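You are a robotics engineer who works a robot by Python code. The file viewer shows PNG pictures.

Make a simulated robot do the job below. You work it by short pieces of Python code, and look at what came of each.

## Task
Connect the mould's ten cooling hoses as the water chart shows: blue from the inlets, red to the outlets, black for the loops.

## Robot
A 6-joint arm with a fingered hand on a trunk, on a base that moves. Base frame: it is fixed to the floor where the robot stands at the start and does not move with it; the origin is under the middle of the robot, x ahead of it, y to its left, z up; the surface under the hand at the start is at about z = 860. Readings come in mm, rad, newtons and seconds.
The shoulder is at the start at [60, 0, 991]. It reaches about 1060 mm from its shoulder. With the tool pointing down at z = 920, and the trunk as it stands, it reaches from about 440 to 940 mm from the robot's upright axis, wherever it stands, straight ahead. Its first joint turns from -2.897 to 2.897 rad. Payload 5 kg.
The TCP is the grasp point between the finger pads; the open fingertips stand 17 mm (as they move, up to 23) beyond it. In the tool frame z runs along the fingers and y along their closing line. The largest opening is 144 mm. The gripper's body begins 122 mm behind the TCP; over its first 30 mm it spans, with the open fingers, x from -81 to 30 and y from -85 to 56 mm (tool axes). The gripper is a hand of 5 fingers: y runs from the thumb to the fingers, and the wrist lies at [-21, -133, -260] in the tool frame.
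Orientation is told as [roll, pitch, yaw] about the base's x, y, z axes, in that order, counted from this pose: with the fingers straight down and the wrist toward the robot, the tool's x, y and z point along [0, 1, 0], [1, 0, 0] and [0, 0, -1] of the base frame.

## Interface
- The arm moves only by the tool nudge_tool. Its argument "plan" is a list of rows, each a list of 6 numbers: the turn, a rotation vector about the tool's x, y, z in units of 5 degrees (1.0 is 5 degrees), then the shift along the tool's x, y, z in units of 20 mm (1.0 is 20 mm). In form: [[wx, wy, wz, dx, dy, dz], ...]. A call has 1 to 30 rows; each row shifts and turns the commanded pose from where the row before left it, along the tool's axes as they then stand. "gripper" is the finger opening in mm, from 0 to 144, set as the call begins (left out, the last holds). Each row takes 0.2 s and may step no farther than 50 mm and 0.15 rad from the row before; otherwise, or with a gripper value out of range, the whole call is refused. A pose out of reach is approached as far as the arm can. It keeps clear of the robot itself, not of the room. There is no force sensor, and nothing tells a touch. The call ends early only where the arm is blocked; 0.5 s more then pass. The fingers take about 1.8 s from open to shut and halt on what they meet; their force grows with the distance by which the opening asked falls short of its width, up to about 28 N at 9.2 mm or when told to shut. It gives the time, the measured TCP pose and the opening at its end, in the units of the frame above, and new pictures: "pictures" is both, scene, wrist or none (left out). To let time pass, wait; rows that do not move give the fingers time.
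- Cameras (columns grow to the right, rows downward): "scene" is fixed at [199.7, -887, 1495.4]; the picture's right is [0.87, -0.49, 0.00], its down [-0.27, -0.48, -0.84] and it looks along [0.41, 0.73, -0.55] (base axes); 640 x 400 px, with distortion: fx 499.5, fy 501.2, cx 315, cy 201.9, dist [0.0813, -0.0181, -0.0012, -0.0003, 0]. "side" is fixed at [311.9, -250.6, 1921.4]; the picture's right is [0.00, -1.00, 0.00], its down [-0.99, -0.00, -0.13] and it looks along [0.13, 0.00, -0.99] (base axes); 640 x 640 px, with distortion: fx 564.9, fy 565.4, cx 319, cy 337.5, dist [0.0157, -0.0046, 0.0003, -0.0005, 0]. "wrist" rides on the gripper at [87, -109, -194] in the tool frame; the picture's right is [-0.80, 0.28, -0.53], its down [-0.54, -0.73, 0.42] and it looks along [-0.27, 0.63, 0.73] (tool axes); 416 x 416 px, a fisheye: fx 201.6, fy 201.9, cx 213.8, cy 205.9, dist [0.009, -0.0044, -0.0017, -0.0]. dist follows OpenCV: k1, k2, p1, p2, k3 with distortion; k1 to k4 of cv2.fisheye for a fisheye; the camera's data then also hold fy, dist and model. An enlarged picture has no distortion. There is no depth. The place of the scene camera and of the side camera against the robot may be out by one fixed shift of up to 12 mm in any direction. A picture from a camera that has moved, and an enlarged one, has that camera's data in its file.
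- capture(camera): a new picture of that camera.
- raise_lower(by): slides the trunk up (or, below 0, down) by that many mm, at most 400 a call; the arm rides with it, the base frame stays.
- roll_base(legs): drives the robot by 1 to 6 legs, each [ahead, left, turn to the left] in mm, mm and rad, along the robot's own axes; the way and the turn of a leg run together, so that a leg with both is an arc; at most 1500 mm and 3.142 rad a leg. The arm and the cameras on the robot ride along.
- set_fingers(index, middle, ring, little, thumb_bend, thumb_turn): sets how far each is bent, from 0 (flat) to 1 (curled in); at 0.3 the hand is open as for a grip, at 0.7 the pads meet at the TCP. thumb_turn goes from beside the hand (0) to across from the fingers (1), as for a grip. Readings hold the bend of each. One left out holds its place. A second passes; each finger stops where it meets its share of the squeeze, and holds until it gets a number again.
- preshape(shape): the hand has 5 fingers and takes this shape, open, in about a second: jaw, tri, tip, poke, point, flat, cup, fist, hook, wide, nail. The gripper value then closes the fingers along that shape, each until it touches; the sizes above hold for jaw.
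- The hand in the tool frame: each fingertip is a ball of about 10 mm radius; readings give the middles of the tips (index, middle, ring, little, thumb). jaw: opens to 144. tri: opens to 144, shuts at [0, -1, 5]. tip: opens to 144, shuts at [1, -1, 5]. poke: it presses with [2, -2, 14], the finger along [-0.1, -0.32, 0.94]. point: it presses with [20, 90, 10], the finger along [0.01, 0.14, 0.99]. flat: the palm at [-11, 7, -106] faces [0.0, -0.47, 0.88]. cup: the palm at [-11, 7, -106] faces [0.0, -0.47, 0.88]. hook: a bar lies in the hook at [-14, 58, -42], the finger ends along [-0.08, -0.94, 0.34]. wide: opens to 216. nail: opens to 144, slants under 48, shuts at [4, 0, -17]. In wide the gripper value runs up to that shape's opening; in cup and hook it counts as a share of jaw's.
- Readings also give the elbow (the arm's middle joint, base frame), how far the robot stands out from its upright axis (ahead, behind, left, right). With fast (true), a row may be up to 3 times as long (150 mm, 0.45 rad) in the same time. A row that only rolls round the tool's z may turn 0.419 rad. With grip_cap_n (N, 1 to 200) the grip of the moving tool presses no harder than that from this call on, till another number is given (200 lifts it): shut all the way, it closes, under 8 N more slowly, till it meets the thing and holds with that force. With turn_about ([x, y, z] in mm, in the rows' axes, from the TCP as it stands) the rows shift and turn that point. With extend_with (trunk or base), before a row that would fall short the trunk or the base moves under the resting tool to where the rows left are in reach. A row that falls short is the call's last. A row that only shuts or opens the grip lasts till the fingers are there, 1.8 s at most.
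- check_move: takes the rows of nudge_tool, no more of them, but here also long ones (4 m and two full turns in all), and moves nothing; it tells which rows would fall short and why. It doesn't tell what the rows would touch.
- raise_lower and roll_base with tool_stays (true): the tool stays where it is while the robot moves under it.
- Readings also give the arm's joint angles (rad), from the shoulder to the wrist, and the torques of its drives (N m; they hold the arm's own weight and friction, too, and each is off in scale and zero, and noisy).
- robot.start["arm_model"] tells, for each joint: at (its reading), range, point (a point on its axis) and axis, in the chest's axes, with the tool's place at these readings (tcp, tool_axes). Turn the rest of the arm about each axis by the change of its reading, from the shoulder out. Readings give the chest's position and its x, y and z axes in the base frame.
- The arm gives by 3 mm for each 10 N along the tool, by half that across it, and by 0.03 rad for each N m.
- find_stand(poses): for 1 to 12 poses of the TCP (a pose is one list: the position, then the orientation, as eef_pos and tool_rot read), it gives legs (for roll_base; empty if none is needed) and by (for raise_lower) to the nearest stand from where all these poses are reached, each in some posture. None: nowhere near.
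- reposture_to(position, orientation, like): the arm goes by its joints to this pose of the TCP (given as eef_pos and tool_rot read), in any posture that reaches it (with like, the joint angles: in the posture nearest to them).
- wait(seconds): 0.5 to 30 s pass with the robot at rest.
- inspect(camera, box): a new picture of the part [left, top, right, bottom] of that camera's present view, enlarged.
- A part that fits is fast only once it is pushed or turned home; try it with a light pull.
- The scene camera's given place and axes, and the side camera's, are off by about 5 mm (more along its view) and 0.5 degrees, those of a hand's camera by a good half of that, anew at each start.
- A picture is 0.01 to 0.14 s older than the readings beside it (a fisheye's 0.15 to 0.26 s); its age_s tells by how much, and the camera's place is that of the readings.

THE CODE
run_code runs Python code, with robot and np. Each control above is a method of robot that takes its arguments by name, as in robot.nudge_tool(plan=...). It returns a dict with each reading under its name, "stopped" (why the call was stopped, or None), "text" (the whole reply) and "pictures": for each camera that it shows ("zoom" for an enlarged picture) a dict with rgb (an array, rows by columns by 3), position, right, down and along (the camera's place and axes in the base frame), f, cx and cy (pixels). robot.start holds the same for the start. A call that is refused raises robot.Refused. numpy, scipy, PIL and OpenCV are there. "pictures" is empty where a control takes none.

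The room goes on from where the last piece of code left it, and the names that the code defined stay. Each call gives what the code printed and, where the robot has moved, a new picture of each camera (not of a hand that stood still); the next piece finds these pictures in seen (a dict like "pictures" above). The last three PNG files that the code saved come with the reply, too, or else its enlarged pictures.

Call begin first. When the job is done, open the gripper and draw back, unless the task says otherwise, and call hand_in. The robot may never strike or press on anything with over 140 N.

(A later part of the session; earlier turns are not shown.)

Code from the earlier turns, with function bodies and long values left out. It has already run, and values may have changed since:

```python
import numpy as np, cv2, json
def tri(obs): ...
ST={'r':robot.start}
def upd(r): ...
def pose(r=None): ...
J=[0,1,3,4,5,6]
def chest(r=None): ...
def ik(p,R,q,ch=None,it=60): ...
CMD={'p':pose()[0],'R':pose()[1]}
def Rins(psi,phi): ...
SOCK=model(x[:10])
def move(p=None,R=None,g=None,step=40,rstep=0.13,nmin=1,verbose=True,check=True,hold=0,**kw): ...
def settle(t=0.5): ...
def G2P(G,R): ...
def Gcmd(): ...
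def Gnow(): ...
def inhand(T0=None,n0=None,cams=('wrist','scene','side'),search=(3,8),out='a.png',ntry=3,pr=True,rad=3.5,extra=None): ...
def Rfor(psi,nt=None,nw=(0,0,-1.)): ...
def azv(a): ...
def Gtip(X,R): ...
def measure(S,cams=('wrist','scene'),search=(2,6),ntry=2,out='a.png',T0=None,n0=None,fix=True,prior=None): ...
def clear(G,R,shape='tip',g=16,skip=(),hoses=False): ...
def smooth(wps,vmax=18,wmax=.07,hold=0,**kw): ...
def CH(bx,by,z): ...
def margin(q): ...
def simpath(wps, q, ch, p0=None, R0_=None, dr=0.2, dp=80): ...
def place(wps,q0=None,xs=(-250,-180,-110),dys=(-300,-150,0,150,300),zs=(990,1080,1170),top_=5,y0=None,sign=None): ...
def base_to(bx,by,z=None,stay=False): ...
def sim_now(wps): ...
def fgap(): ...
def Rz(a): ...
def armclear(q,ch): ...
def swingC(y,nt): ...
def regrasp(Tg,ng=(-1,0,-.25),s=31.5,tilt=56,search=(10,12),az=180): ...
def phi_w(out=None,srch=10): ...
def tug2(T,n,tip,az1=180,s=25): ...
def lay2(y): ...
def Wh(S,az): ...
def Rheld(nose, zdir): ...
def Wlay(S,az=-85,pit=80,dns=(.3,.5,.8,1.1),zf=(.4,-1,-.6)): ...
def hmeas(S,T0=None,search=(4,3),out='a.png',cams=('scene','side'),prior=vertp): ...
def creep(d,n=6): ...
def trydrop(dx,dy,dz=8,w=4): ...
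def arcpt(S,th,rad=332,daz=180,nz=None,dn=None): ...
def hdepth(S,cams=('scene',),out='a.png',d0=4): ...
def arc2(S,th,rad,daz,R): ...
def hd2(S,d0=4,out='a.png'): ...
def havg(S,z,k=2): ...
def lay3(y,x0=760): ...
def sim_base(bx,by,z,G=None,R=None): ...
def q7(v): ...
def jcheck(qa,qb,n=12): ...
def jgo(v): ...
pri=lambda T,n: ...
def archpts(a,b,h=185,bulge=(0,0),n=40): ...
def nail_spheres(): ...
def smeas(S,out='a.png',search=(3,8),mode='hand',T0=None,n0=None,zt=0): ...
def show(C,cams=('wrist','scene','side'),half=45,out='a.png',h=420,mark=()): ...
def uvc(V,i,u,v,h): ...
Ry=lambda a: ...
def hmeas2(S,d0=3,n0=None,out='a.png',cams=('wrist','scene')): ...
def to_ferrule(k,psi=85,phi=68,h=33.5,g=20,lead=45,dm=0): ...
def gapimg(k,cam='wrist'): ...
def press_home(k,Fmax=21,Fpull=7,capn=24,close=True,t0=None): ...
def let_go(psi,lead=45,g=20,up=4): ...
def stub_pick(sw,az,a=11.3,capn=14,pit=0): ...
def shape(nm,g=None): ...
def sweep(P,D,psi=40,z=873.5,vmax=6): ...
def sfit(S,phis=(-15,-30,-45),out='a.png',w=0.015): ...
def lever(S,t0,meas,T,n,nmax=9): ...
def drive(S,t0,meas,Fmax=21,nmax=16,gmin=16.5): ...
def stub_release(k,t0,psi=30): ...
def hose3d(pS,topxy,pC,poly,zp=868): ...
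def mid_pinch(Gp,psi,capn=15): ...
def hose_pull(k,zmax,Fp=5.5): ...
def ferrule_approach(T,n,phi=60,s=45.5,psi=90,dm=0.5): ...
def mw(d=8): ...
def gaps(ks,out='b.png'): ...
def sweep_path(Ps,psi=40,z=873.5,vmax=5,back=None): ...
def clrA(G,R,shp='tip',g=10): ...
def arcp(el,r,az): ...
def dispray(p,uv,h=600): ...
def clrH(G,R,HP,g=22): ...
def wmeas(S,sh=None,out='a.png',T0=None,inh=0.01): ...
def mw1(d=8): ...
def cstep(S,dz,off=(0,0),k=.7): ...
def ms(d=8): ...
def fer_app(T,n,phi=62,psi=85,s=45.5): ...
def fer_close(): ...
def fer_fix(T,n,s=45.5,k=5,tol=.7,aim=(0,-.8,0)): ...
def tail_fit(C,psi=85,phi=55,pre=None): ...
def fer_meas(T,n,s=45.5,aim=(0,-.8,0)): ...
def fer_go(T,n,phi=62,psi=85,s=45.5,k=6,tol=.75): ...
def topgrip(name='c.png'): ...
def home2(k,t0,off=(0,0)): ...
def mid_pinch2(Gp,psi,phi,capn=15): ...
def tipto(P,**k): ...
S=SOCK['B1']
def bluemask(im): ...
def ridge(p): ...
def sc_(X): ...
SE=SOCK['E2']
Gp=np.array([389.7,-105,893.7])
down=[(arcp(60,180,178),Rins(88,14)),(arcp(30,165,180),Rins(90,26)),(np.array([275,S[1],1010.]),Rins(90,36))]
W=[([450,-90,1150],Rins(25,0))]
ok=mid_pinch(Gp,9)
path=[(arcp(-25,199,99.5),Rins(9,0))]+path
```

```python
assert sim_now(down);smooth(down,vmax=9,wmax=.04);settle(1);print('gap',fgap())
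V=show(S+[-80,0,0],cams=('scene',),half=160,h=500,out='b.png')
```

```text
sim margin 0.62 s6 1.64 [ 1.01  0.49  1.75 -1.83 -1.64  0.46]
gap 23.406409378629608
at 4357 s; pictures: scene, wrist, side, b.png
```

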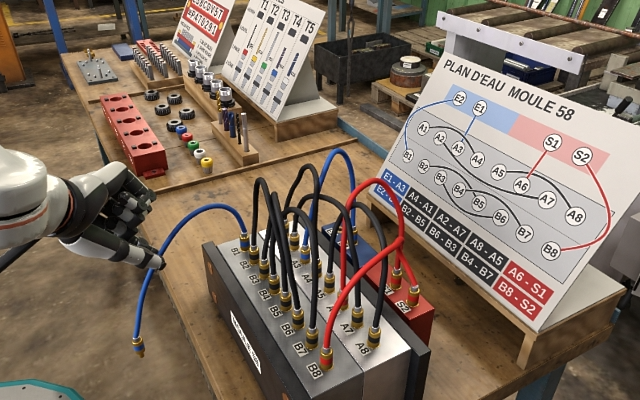

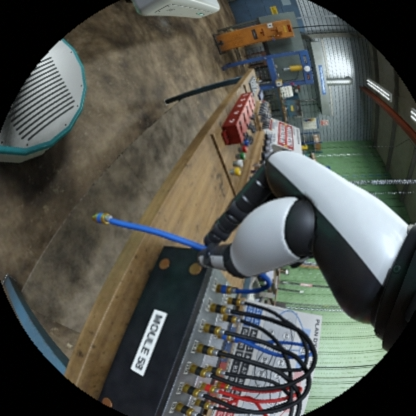

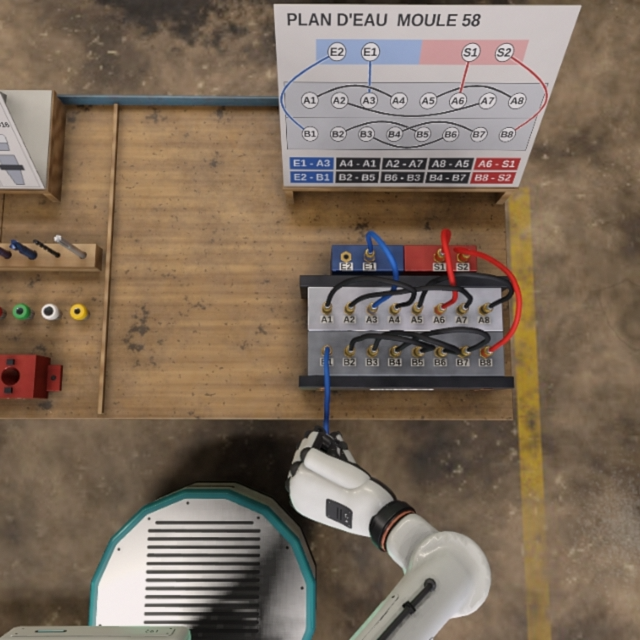

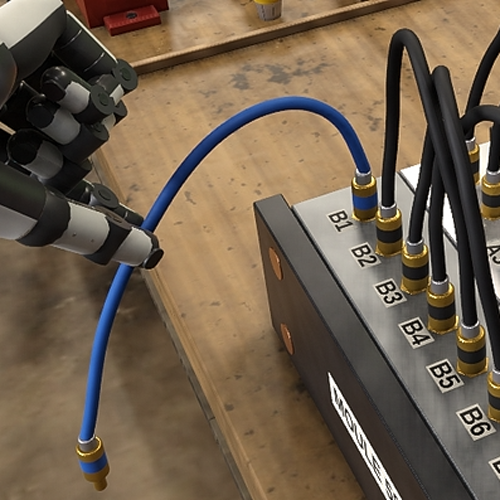

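```python
move(g=32,verbose=False,hold=4,grip_cap_n=200);settle();CMD['p'],CMD['R']=pose()
W=[(Gcmd()+[-40,0,22],None),([190,S[1],1030],Rins(85,50))];assert sim_now(W);smooth(W,vmax=10,wmax=.05)
assert sim_base(-250,S[1]+370,1175);base_to(-250,S[1]+370,1175,stay=True)
upd(robot.wait(seconds=6))
V=show(np.array([260,S[1],850.]),cams=('scene','side','wrist'),half=100,h=480,out='b.png')
```

```text
sim margin 0.54 s6 1.68 [ 1.26  0.35  2.03 -1.69 -1.7   0.11]
base sim margin 0.54 s6 1.70 [ 1.21  0.47  1.87 -1.66 -1.7   0.17]
base [-249.7, 96.5, -0.004] None [1.21, 0.468, 0.0, 1.857, -1.658, -1.71, 0.188]
chest [-252.3, 98.0, 1170.9] G [ 190.42 -273.18 1028.74] q [ 1.21  0.47  1.86 -1.66 -1.71  0.18]
at 4373 s; pictures: scene, wrist, side, b.png
```

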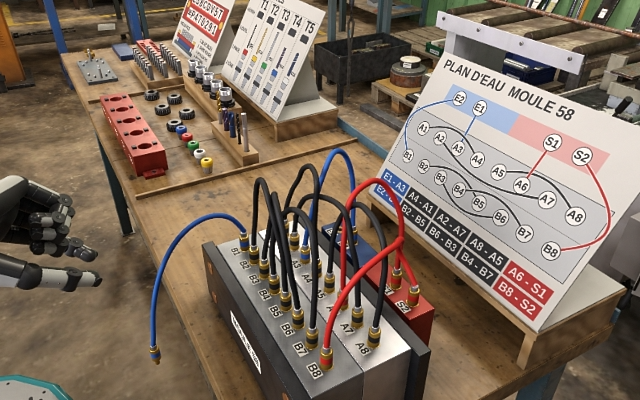

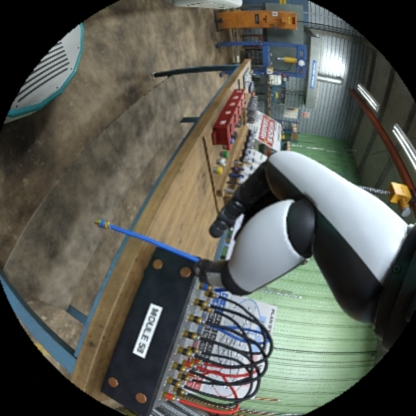

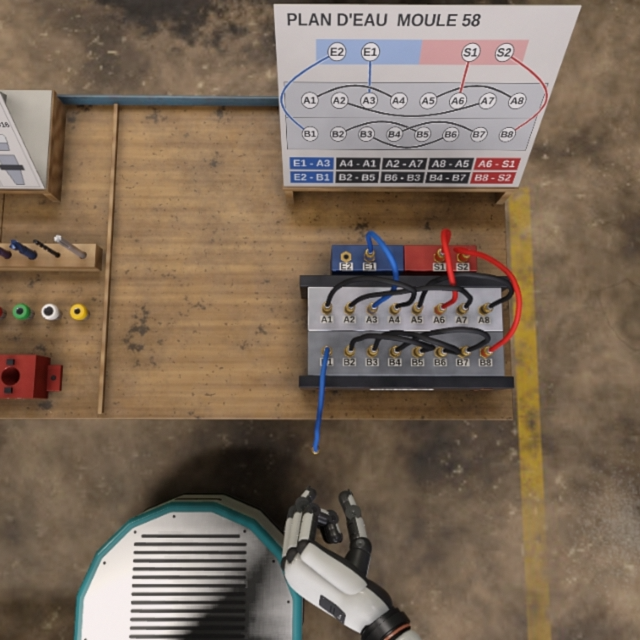

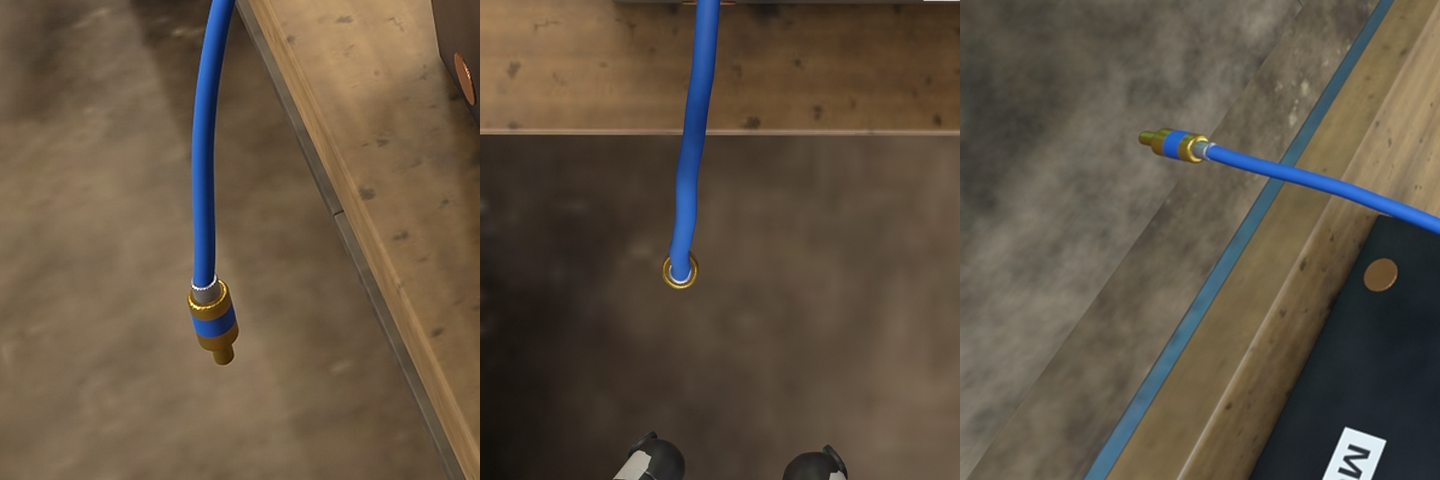

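```python
C,res_=tri([(V[0],dispray(V[0],(213,320),480)),(V[1],dispray(V[1],(680-480,271),480)),(V[2],dispray(V[2],(1177-960,145),480))]);print(C,res_)
def simfull(phi,psiE,b2,Pmid=(350,-190,1120),psim=60):
    q=np.array(ST['r']['joint angles']);ch=chest();G0=C+[0,0,21]
    w1=[(G0,Rins(85,phi)),(G0+[10,0,150],Rins(85,phi)),(np.array([290,-245,1080.]),Rins(80,phi)),(np.array(Pmid,float),Rins(psim,phi))]
    q,mm,s6,Q=simpath(w1,q,ch,*pose());out=[(round(mm,2),round(s6,2))]
    x_,y_,_=ST['r']['robot x, y, heading'];z0=ST['r']['chest position'][2];p=G2P(np.array(Pmid,float),Rins(psim,phi));mm=9;s6=9
    for t in np.linspace(0,1,12):
        q,e=ik(p,Rins(psim,phi),q,CH(x_+(b2[0]-x_)*t,y_+(b2[1]-y_)*t,z0+(b2[2]-z0)*t),it=30);mm=min(mm,margin(q) if e<2e-3 else -1);s6=min(s6,abs(q[5]))
    out.append((round(mm,2),round(s6,2)))
    w2=[(np.array([460,-170,1110.]),Rins(38,phi)),(SE+[-20,80,90],Rins(psiE,phi)),(SE+[0,0,55],Rins(psiE,phi)),(SE+[0,0,30],Rins(psiE,phi))]
    q,mm,s6,Q=simpath(w2,q,CH(*b2),p,Rins(psim,phi));out.append((round(mm,2),round(s6,2)));return out,np.round(q[J],2)
for phi in (55,62):
    for psiE in (15,22):
        for b2 in ((-60,200,1175),(-60,300,1175),(-110,300,1175),(-60,400,1175),(-60,400,1080)):
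            print(phi,psiE,b2,*simfull(phi,psiE,b2))
```

```text
[ 244.49 -254.27  795.26] [1.0, 1.2, 1.7]
55 15 (-60, 200, 1175) [(np.float64(0.43), np.float64(1.0)), (np.float64(0.37), np.float64(1.0)), (np.float64(0.26), np.float64(0.38))] [ 0.71  0.57  1.84 -0.23 -0.44 -0.81]
55 15 (-60, 300, 1175) [(np.float64(0.43), np.float64(1.0)), (np.float64(0.42), np.float64(1.0)), (np.float64(0.51), np.float64(0.34))] [ 0.83  0.72  1.58 -0.71 -0.39 -0.43]
55 15 (-110, 300, 1175) [(np.float64(0.43), np.float64(1.0)), (np.float64(0.42), np.float64(1.0)), (np.float64(0.6), np.float64(0.26))] [ 0.78  0.81  1.43 -0.75 -0.3  -0.39]
55 15 (-60, 400, 1175) [(np.float64(0.43), np.float64(1.0)), (np.float64(0.42), np.float64(1.0)), (np.float64(0.81), np.float64(0.35))] [ 0.93  0.92  1.21 -1.3  -0.38  0.13]
55 15 (-60, 400, 1080) [(np.float64(0.43), np.float64(1.0)), (np.float64(0.42), np.float64(1.0)), (np.float64(0.72), np.float64(0.33))] [ 0.93  0.8   1.18 -1.75 -0.39  0.61]
55 22 (-60, 200, 1175) [(np.float64(0.43), np.float64(1.0)), (np.float64(0.37), np.float64(1.0)), (np.float64(0.26), np.float64(0.43))] [ 0.76  0.57  1.84 -0.58 -0.51 -0.53]
55 22 (-60, 300, 1175) [(np.float64(0.43), np.float64(1.0)), (np.float64(0.42), np.float64(1.0)), (np.float64(0.51), np.float64(0.45))] [ 0.88  0.73  1.55 -0.99 -0.5  -0.18]
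55 22 (-110, 300, 1175) [(np.float64(0.43), np.float64(1.0)), (np.float64(0.42), np.float64(1.0)), (np.float64(0.6), np.float64(0.38))] [ 0.82  0.82  1.41 -1.07 -0.42 -0.1 ]
55 22 (-60, 400, 1175) [(np.float64(0.43), np.float64(1.0)), (np.float64(0.42), np.float64(1.0)), (np.float64(0.81), np.float64(0.5))] [ 0.98  0.95  1.17 -1.42 -0.54  0.26]
55 22 (-60, 400, 1080) [(np.float64(0.43), np.float64(1.0)), (np.float64(0.42), np.float64(1.0)), (np.float64(0.72), np.float64(0.51))] [ 0.98  0.83  1.13 -1.71 -0.57  0.6 ]
62 15 (-60, 200, 1175) [(np.float64(0.35), np.float64(1.04)), (np.float64(0.3), np.float64(1.04)), (np.float64(0.18), np.float64(0.57))] [ 0.69  0.59  1.9   0.01 -0.62 -1.  ]
62 15 (-60, 300, 1175) [(np.float64(0.35), np.float64(1.04)), (np.float64(0.34), np.float64(1.04)), (np.float64(0.43), np.float64(0.48))] [ 0.82  0.73  1.64 -0.34 -0.53 -0.78]
62 15 (-110, 300, 1175) [(np.float64(0.35), np.float64(1.04)), (np.float64(0.34), np.float64(1.04)), (np.float64(0.52), np.float64(0.39))] [ 0.76  0.81  1.5  -0.3  -0.43 -0.83]
62 15 (-60, 400, 1175) [(np.float64(0.35), np.float64(1.04)), (np.float64(0.34), np.float64(1.04)), (np.float64(0.73), np.float64(0.42))] [ 0.92  0.91  1.3  -0.79 -0.44 -0.41]
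62 15 (-60, 400, 1080) [(np.float64(0.35), np.float64(1.04)), (np.float64(0.34), np.float64(1.04)), (np.float64(0.69), np.float64(0.31))] [ 0.92  0.78  1.29 -1.19 -0.36 -0.03]
62 22 (-60, 200, 1175) [(np.float64(0.35), np.float64(1.04)), (np.float64(0.3), np.float64(1.04)), (np.float64(0.18), np.float64(0.6))] [ 0.75  0.59  1.9  -0.3  -0.66 -0.79]
62 22 (-60, 300, 1175) [(np.float64(0.35), np.float64(1.04)), (np.float64(0.34), np.float64(1.04)), (np.float64(0.43), np.float64(0.57))] [ 0.87  0.74  1.62 -0.64 -0.6  -0.54]
62 22 (-110, 300, 1175) [(np.float64(0.35), np.float64(1.04)), (np.float64(0.34), np.float64(1.04)), (np.float64(0.52), np.float64(0.48))] [ 0.81  0.82  1.49 -0.65 -0.51 -0.53]
62 22 (-60, 400, 1175) [(np.float64(0.35), np.float64(1.04)), (np.float64(0.34), np.float64(1.04)), (np.float64(0.73), np.float64(0.55))] [ 0.97  0.93  1.26 -1.04 -0.57 -0.17]
62 22 (-60, 400, 1080) [(np.float64(0.35), np.float64(1.04)), (np.float64(0.34), np.float64(1.04)), (np.float64(0.69), np.float64(0.48))] [ 0.97  0.8   1.25 -1.34 -0.53  0.13]
at 4373 s; pictures: none, as the robot has not moved
```

```python
T,n=tail_fit(C)
```

```text
sim margin 0.23 s6 1.28 [ 1.23  0.9   1.71 -1.74 -1.67 -0.21]
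wrist only [ 246.73 -252.16  768.91] [-0.  0. -1.] ([0.59, 0.61], [0.5, 0.5])
at 4381 s; pictures: scene, wrist, side, a.png
```

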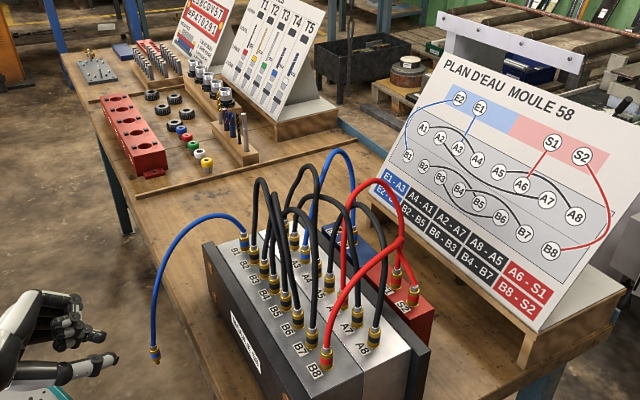

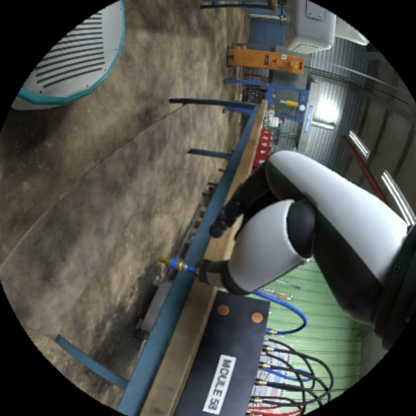

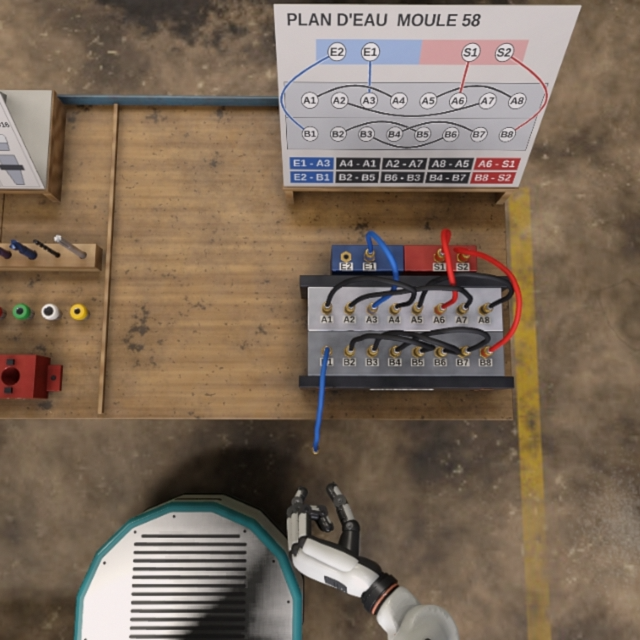

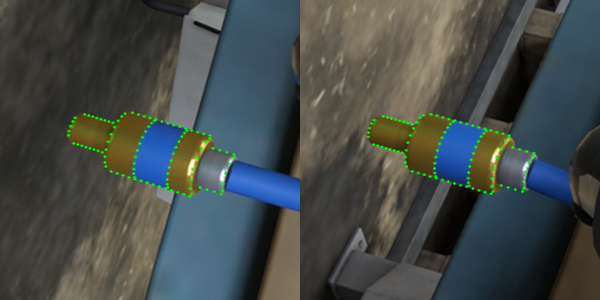

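```python
V=fer_go(T+[-1,0,0],n,phi=63,k=0,s=44.5)
T1,n1=inhand(T0=T,n0=n,cams=('wrist','scene'),search=(2,4));topgrip()
```

```text
sim margin 0.73 s6 1.54 [ 1.16  1.01  1.77 -1.44 -1.54 -0.45]
off [-1.29 -1.15  1.27] [0.6]
tip [ 245.65 -253.9   769.23] n [-0. -0. -1.] ([0.6, 0.24], [0.0, 0.0]) | tool T [38.93 -2.37 25.7 ] n [ 0.89 -0.01  0.45] phi 63.1 s 44.1 off [-0.67 -1.97  1.29] w 23.5
at 4386 s; pictures: scene, wrist, side, b.png, a.png, c.png
```

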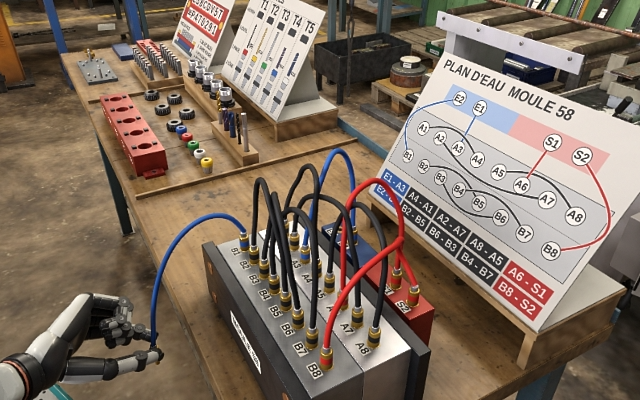

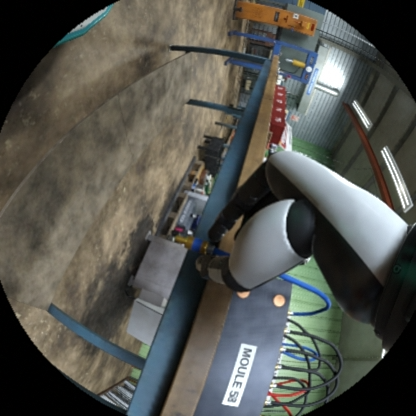

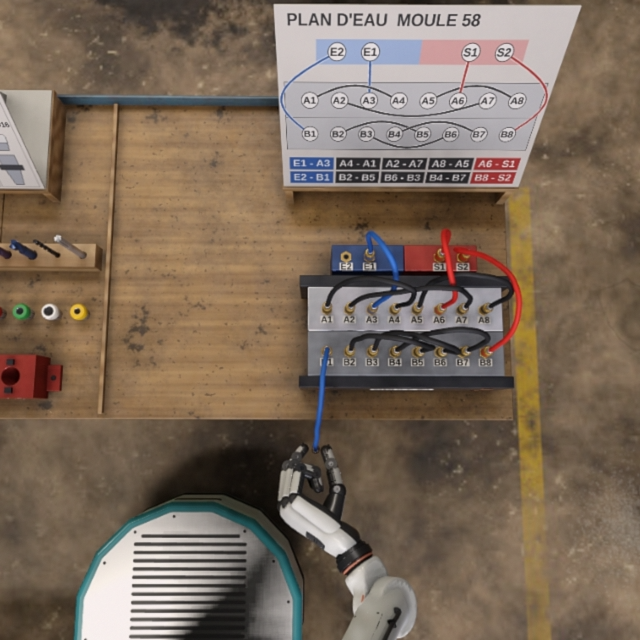

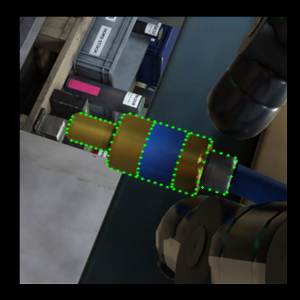

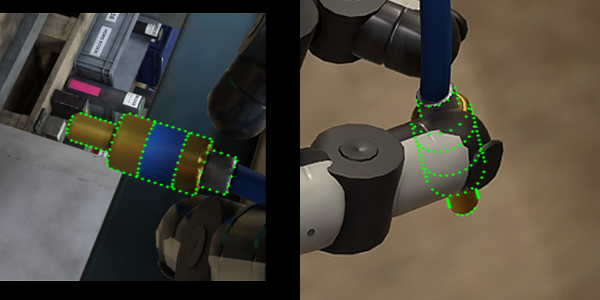

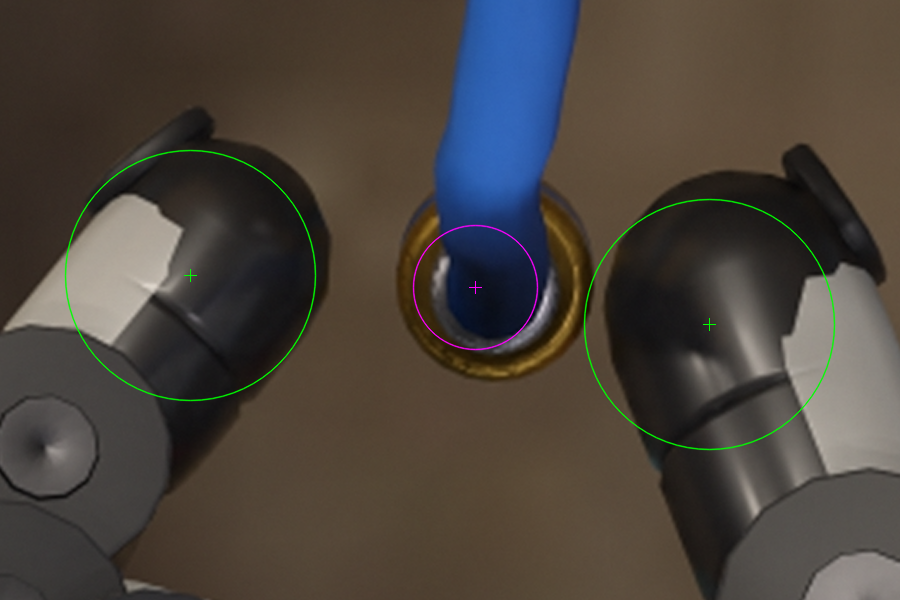

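```python
creep([-0.3,-1.9,0.3],n=4);settle(1)
T1,n1=inhand(T0=T1,n0=n1,cams=('wrist','scene'),search=(2,4));topgrip()
```

```text
tip [ 245.38 -252.72  770.04] n [-0.  0. -1.] ([0.6, 0.2], [0.4, 1.1]) | tool T [38.8   0.63 25.73] n [ 0.89 -0.    0.45] phi 63.1 s 44.0 off [-0.71  0.8   1.41] w 23.5
at 4388 s; pictures: scene, wrist, side, a.png, c.png
```

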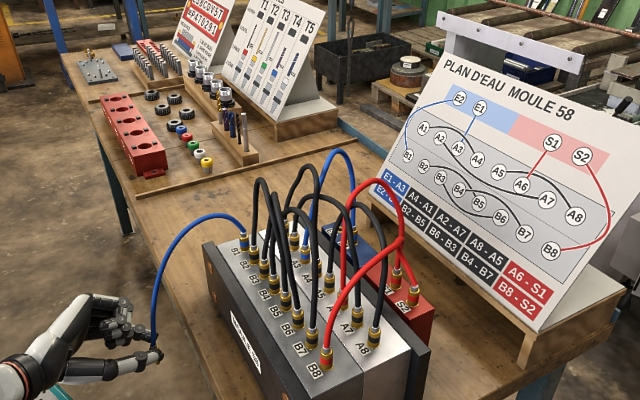

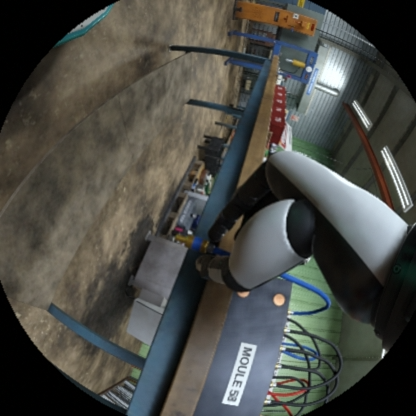

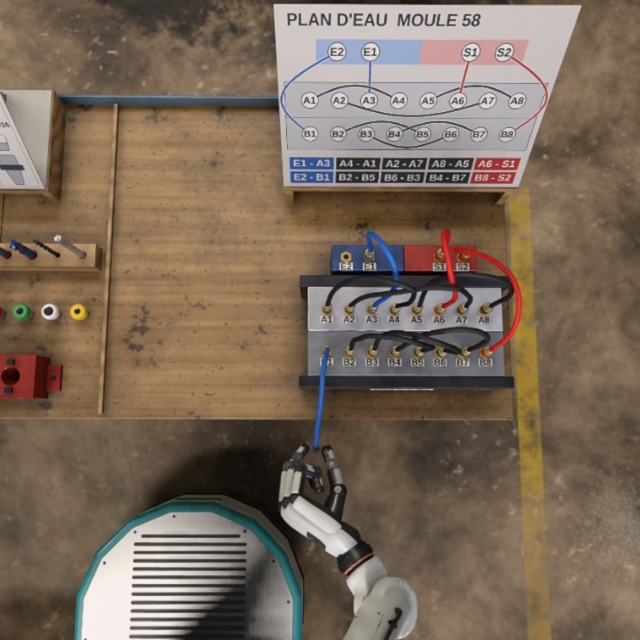

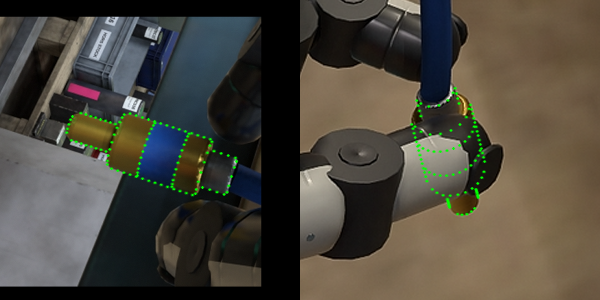

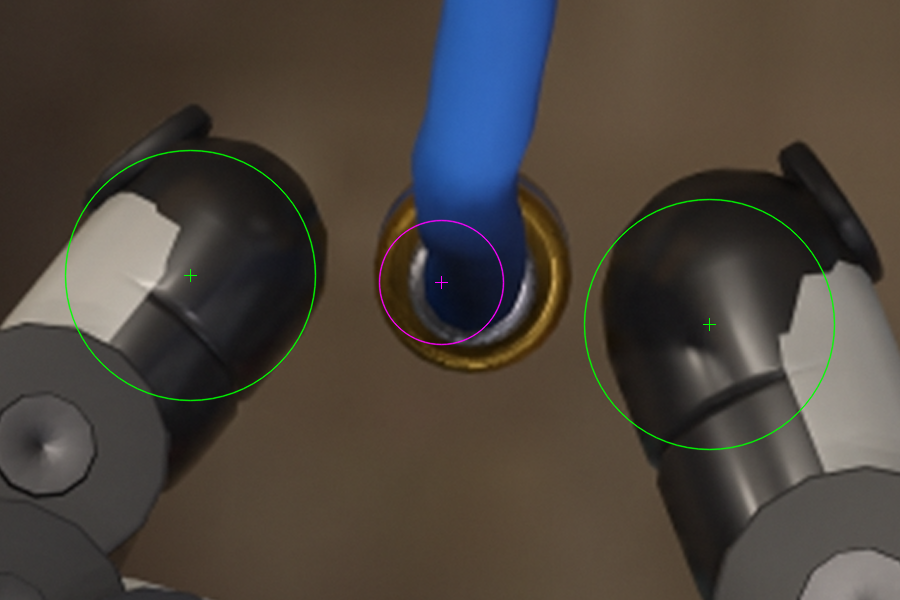

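```python
creep([0,-0.3,0.4],n=2);settle(.6)
fer_close();settle(.5)
T1,n1=inhand(T0=T1,n0=n1,cams=('wrist','scene'),search=(2,6));topgrip()
```

```text
gap 26.39128644079329
tip [ 245.52 -255.57  767.71] n [-0.03 -0.06 -1.  ] ([0.55, 0.28], [0.4, 1.1]) | tool T [40.67 -1.67 27.62] n [ 0.9  -0.07  0.44] phi 64.1 s 46.2 off [-0.75  2.49  1.95] w 1.7
at 4393 s; pictures: scene, wrist, side, a.png, c.png
```

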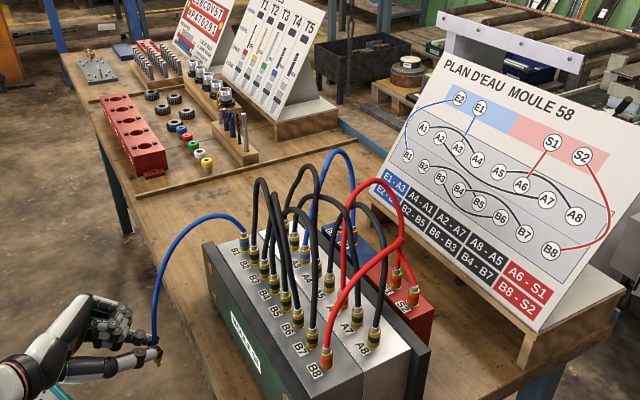

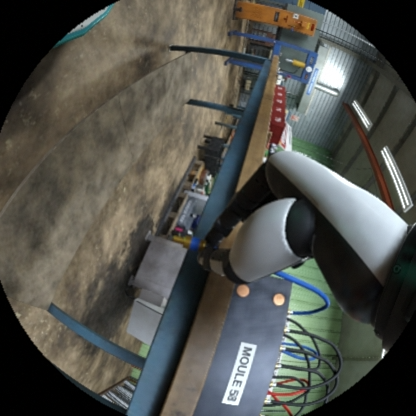

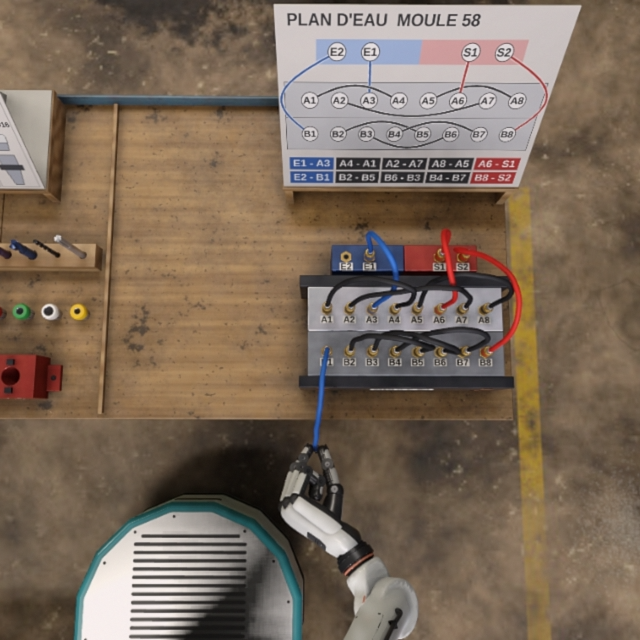

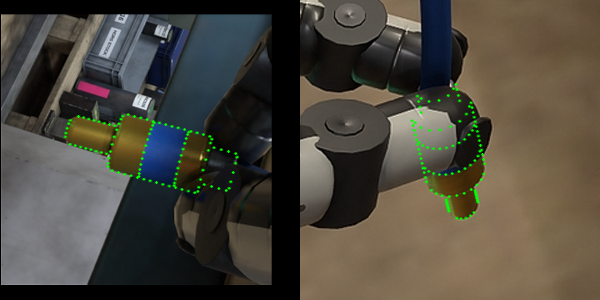

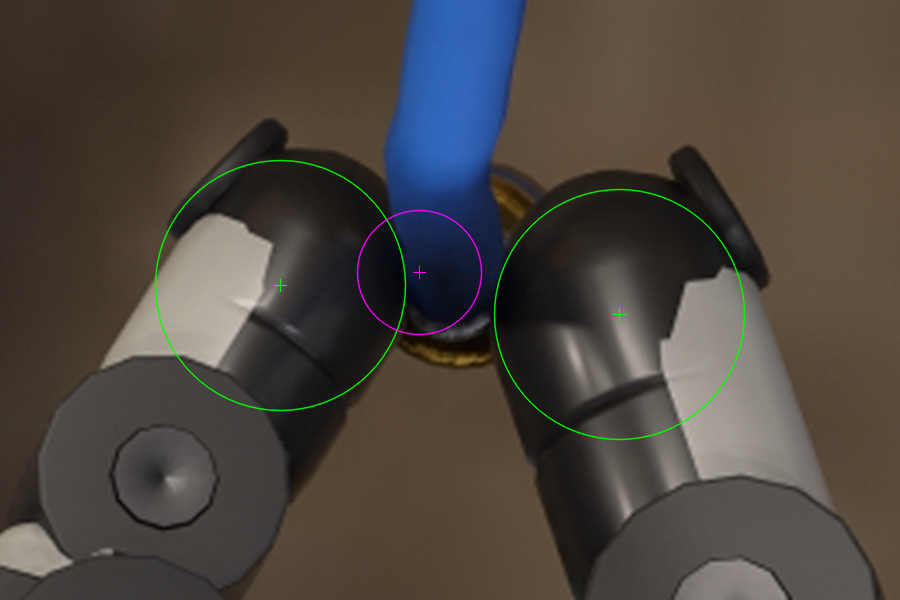

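```python
def ring(az,r=165,z=1070): return np.r_[(S+r*azv(az))[:2],z]
G0=Gcmd()
W1=[(G0+[0,0,120],Rfor(85)),(ring(172,170,1040),Rfor(83)),(ring(150),Rfor(72)),(ring(120),Rfor(58))]
assert sim_now(W1);print([clear(*w,'tip',4) for w in W1])
smooth(W1[:2],vmax=10,wmax=.04);settle(1);print('gap',fgap())
T1,n1=inhand(cams=('wrist','scene'),search=(2,6))
```

```text
sim margin 0.13 s6 1.09 [ 0.71  0.12  2.43 -0.83 -1.09 -0.39]
[{'table': 82, 'mould': 99, 'B1': 157}, {'mould': 115, 'B1': 155, 'B2': 161}, {'mould': 120, 'B1': 157, 'B2': 175}, {'mould': 121, 'B1': 154, 'B2': 185}]
gap 27.22296824374594
tip [ 245.96 -247.05  993.77] n [-0.11  0.01 -0.99] ([0.55, 0.29], [0.3, 1.0]) | tool T [42.6  -1.07 23.02] n [ 0.94 -0.07  0.33] phi 70.6 s 46.0 off [-0.57  3.05  2.23] w 1.7
at 4400 s; pictures: scene, wrist, side, a.png
```

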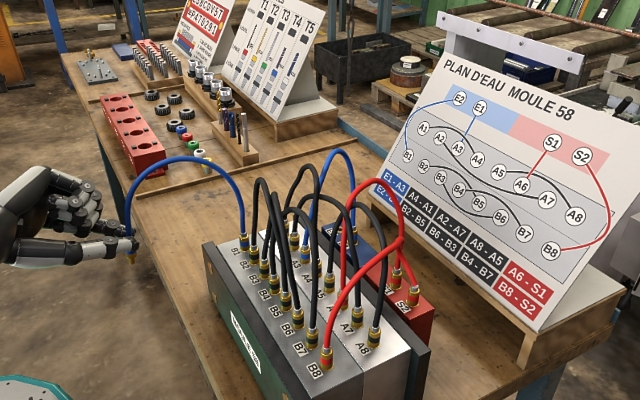

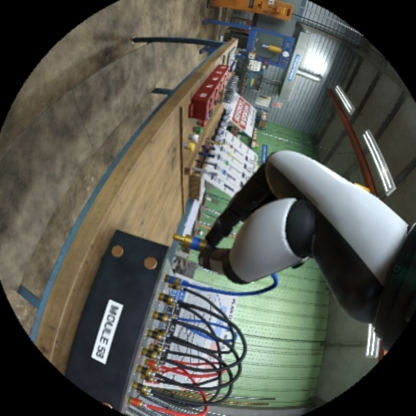

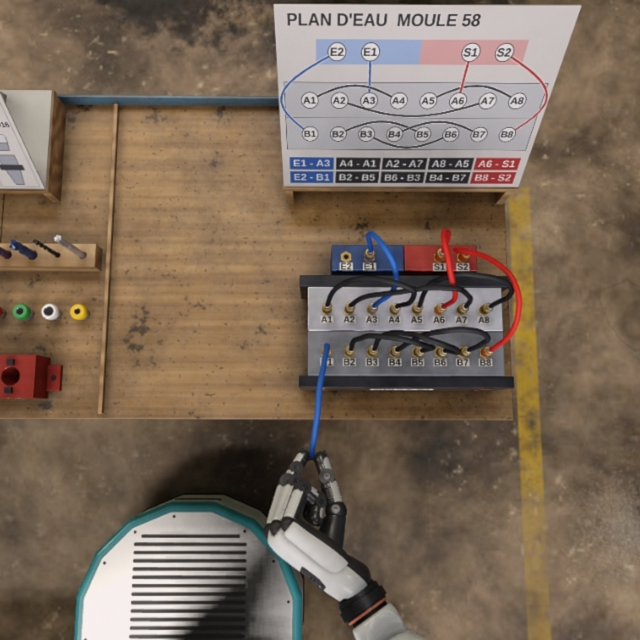

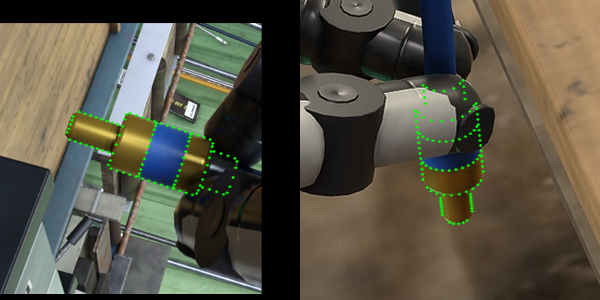

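```python
ph=66
Wa=[(ring(150),Rins(72,ph)),(ring(120),Rins(58,ph)),(ring(90),Rins(46,ph)),(ring(60),Rins(35,ph))]
res=place([(Gcmd(),CMD['R'])]+Wa,xs=(-250,-200,-150),dys=(200,280,360,440),zs=(1175,),y0=0,top_=5)
for ph2 in (62,70):
    Wb=[(ring(60),Rins(35,ph2)),(ring(30),Rins(25,ph2)),(ring(8),Rins(20,ph2)),(SE+[0,0,60],Rins(18,ph2)),(SE+[0,0,30],Rins(18,ph2))]
    res=place(Wb,xs=(-110,-50),dys=(250,330,400,470),zs=(1100,1175),y0=0,top_=4)
```

```text
0.53 base(-250,280,1175) m0.53 s6 0.60 [ 1.28  0.92  1.23 -1.33 -2.01  0.36] [ 0.58  0.54  1.81 -0.47 -0.6  -0.7 ]
  0.51 base(-150,360,1175) m0.51 s6 0.77 [ 1.44  1.12  0.86 -1.2  -2.33  0.65] [ 0.82  0.49  1.9  -0.74 -0.77 -0.49]
  0.44 base(-200,360,1175) m0.44 s6 0.69 [ 1.37  1.16  0.79 -1.2  -2.26  0.66] [ 0.75  0.57  1.77 -0.73 -0.69 -0.49]
  0.42 base(-200,280,1175) m0.42 s6 0.68 [ 1.35  0.89  1.29 -1.34 -2.07  0.34] [ 0.64  0.45  1.95 -0.48 -0.68 -0.69]
  0.34 base(-250,200,1175) m0.34 s6 0.61 [ 1.24  0.73  1.58 -1.38 -1.87  0.16] [ 0.45  0.46  1.95 -0.18 -0.61 -0.92]
  0.60 base(-50,470,1100) m0.61 s6 0.50 [ 1.1   0.44  1.7  -1.31 -0.89  0.11] [ 1.01  0.98  0.98 -1.52 -0.5   0.34]
  0.59 base(-50,470,1175) m0.63 s6 0.50 [ 1.1   0.55  1.74 -1.15 -0.91 -0.1 ] [ 1.01  1.08  0.98 -1.29 -0.5   0.08]
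  0.58 base(-50,400,1175) m0.61 s6 0.49 [ 1.03  0.42  1.96 -1.02 -0.88 -0.24] [ 0.96  0.9   1.32 -0.9  -0.51 -0.31]
  0.53 base(-50,400,1100) m0.65 s6 0.44 [ 1.03  0.29  1.92 -1.21 -0.83 -0.02] [ 0.96  0.79  1.31 -1.16 -0.46 -0.06]
  0.66 base(-50,470,1175) m0.73 s6 0.55 [ 1.1   0.57  1.81 -0.91 -1.01 -0.36] [ 1.01  1.08  1.08 -0.85 -0.57 -0.4 ]
  0.60 base(-50,470,1100) m0.74 s6 0.50 [ 1.1   0.45  1.79 -1.05 -0.95 -0.19] [ 1.01  0.96  1.1  -1.04 -0.52 -0.22]
  0.59 base(-110,400,1175) m0.66 s6 0.49 [ 0.93  0.51  1.91 -0.73 -0.91 -0.52] [ 0.88  1.01  1.2  -0.56 -0.53 -0.67]
  0.56 base(-50,400,1100) m0.56 s6 0.52 [ 1.03  0.3   2.   -0.94 -0.92 -0.32] [ 0.95  0.79  1.4  -0.71 -0.55 -0.53]
at 4400 s; pictures: none, as the robot has not moved
```

```python
assert sim_base(-220,300,1175);base_to(-220,300,1175,stay=True);print('gap',fgap())
assert sim_now(Wa);smooth(Wa[:2],vmax=9,wmax=.035);settle(1);print('gap',fgap())
T1,n1=inhand(cams=('wrist','scene'),search=(2,8))
```

```text
base sim margin 0.62 s6 1.75 [ 1.33  0.96  1.16 -1.31 -2.09  0.42]
base [-223.6, 302.5, 0.002] None [1.325, 0.956, 0.0, 1.152, -1.306, -2.091, 0.429]
chest [-224.1, 299.3, 1170.8] G [ 248.6  -251.04 1040.21] q [ 1.32  0.95  1.15 -1.31 -2.09  0.43]
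gap 27.22296824374594
sim margin 0.52 s6 0.64 [ 0.64  0.51  1.84 -0.55 -0.64 -0.64]
gap 28.232073958531632
tip [ 329.96 -126.16 1022.73] n [-0.16  0.06 -0.99] ([0.6, 0.45], [0.1, 0.4]) | tool T [44.71 -0.5  19.5 ] n [ 0.97 -0.04  0.25] phi 75.2 s 46.8 off [-0.41  1.77  1.82] w 2.4
at 4411 s; pictures: scene, wrist, side, a.png
```

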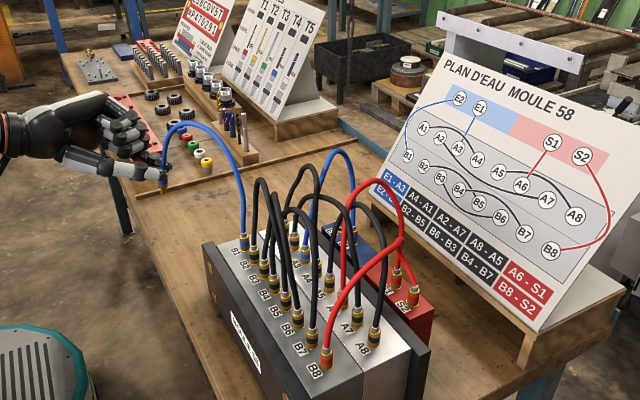

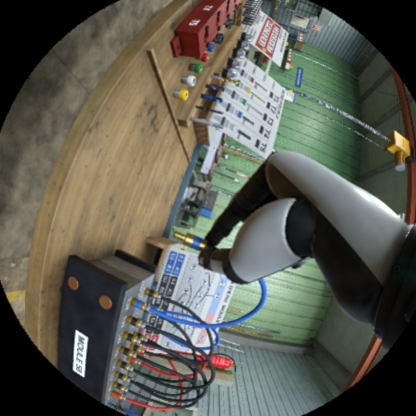

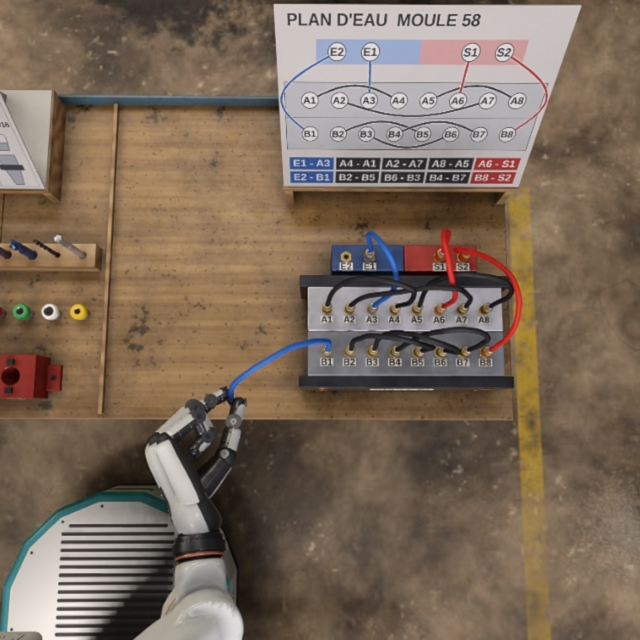

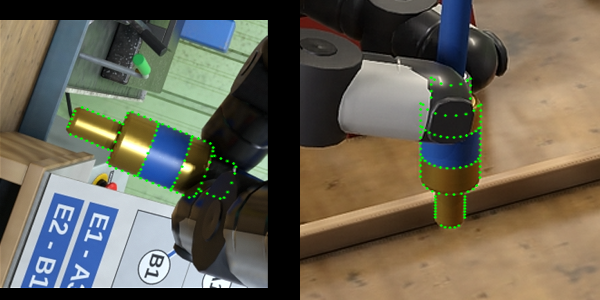

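```python
ph=68
Wa=[(ring(112,158,1030),Rins(54,ph)),(ring(90,155,1015),Rins(46,ph)),(ring(60,155,1015),Rins(35,ph))]
print([clear(*w,'tip',4) for w in Wa])
assert sim_now(Wa);smooth(Wa,vmax=8,wmax=.03);settle(1);print('gap',fgap())
T1,n1=inhand(cams=('wrist','scene','side'),search=(2,8))
```

```text
[{'mould': 96, 'B1': 135, 'table': 159}, {'mould': 97, 'B1': 128, 'table': 144}, {'mould': 80, 'A1': 108, 'B1': 128}]
sim margin 0.53 s6 0.78 [ 0.66  0.63  1.85 -0.4  -0.78 -0.76]
gap 28.249955752177737
tip [ 493.98 -138.25  967.25] n [-0.09  0.02 -1.  ] ([0.6, 0.27, 0.24], [0.2, 0.7, 0.6]) | tool T [43.45 -2.02 23.32] n [ 0.95 -0.06  0.32] phi 71.5 s 46.3 off [-0.77  2.42  2.76] w 0.8
at 4419 s; pictures: scene, wrist, side, a.png
```

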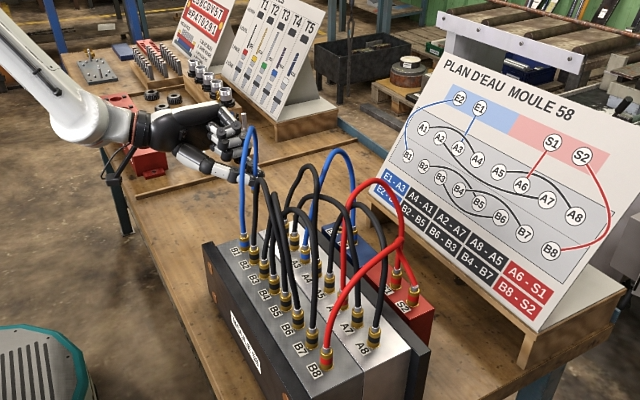

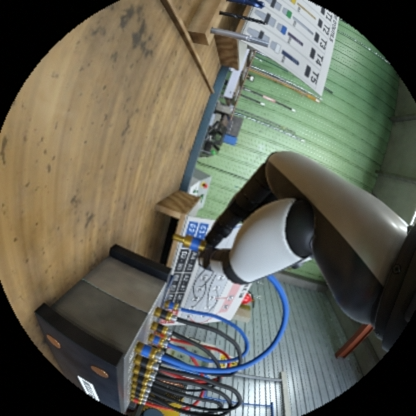

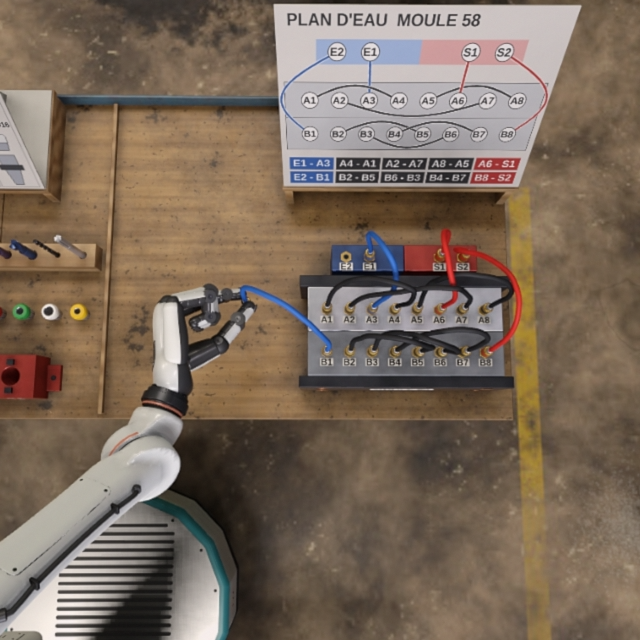

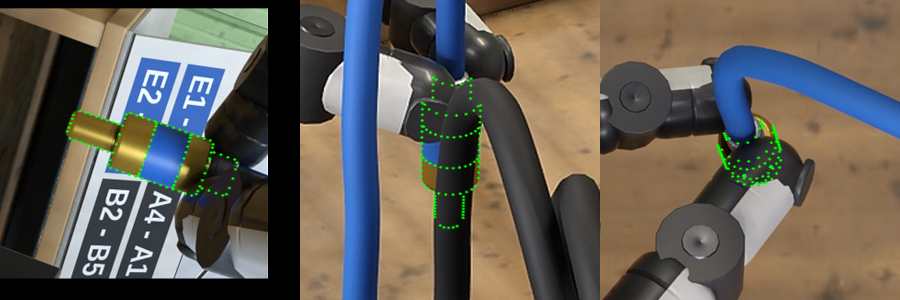

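```python
assert sim_base(-60,420,1175);base_to(-60,420,1175,stay=True);print('gap',fgap())
Wb=[(ring(35,157,1025),Rins(27,ph)),(ring(12,162,1035),Rins(20,ph)),(SE+[0,25,66],Rins(18,ph))]
print([clear(*w,'tip',4) for w in Wb],[clrA(*w,'tip',4) for w in Wb])
assert sim_now(Wb+[(SE+[0,0,30],Rins(18,ph))]);smooth(Wb,vmax=7,wmax=.03);settle(1);print('gap',fgap())
T1,n1=inhand(cams=('wrist','scene','side'),search=(2,8))
```

```text
base sim margin 0.64 s6 0.78 [ 1.05  0.6   1.91 -0.79 -1.02 -0.49]
base [-60.6, 419.8, 0.001] None [1.052, 0.588, 0.0, 1.922, -0.787, -1.016, -0.489]
chest [-59.1, 416.5, 1170.9] G [ 495.83 -138.36 1013.84] q [ 1.05  0.59  1.92 -0.79 -1.02 -0.49]
gap 28.249955752177737
[{'mould': 53, 'A1': 82, 'manifold': 96}, {'mould': 55, 'manifold': 61, 'A1': 68}, {'E1': 52, 'A1': 56, 'manifold': 56}] [{'A1': (81, 54), 'A2': (115, 54), 'B1': (124, 69)}, {'A1': (59, 76), 'E1': (86, 64), 'A2': (87, 68)}, {'A1': (35, 89), 'E1': (45, 67), 'A2': (61, 82)}]
sim margin 0.81 s6 0.55 [ 0.96  0.95  1.28 -0.7  -0.57 -0.52]
gap 27.142586464815768
tip [ 581.68 -285.47  990.14] n [-0.02 -0.07 -1.  ] ([0.6, 0.41, 0.2], [0.6, 0.9, 1.8]) | tool T [42.65 -0.29 27.3 ] n [ 0.9  -0.04  0.43] phi 64.7 s 47.3 off [-0.45  3.93  1.33] w 0.1
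at 4432 s; pictures: scene, wrist, side, a.png
```

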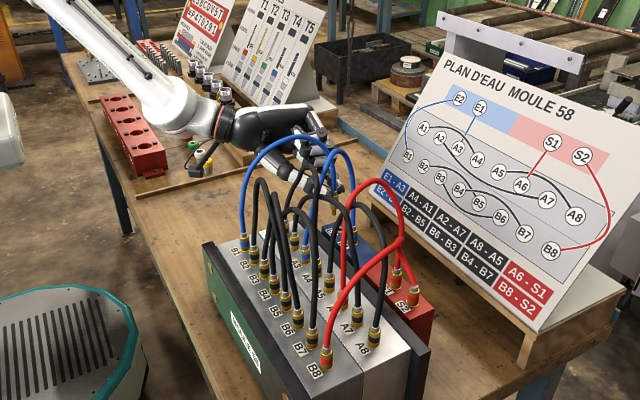

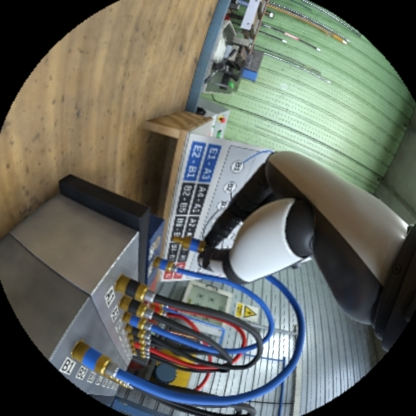

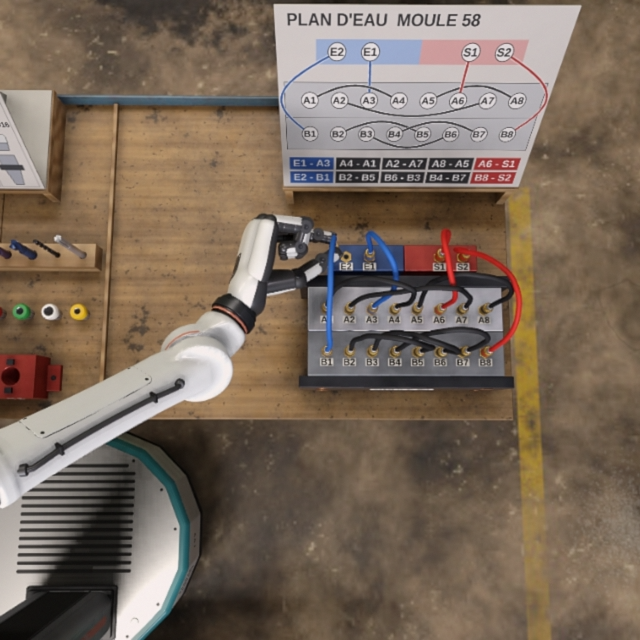

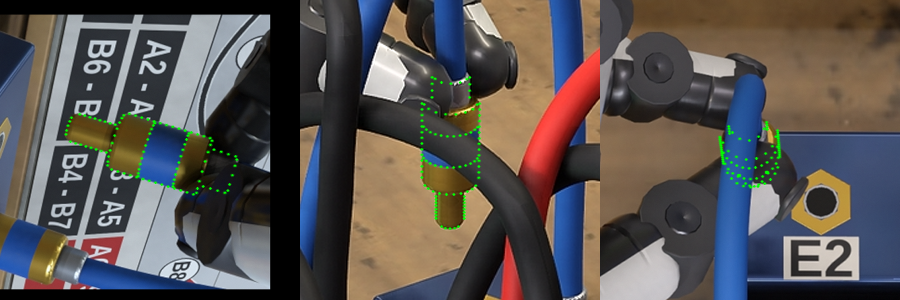

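```python
S=SOCK['E2'];R=Rfor(18);W=[(Gtip(S+[0,8,14],R),R),(Gtip(S+[0,0,9],R),R)];assert sim_now(W);smooth(W,vmax=4,wmax=.02);settle(1)
T,n=measure(S,fix=False)
V=show(S+[0,0,14],half=30,h=480,out='b.png',mark=[S,T])
```

```text
sim margin 0.93 s6 0.54 [ 0.97  0.9   1.28 -0.87 -0.54 -0.3 ]
tip-socket [-1.44 -1.88 10.34] n [ 0.02 -0.04 -1.  ] tilt 2.7 ([0.58, 0.24], [0.1, 0.1]) | tool T [41.51 -1.88 27.98] n [ 0.88 -0.04  0.46] w 0.1
at 4435 s; pictures: scene, wrist, side, a.png, b.png
```

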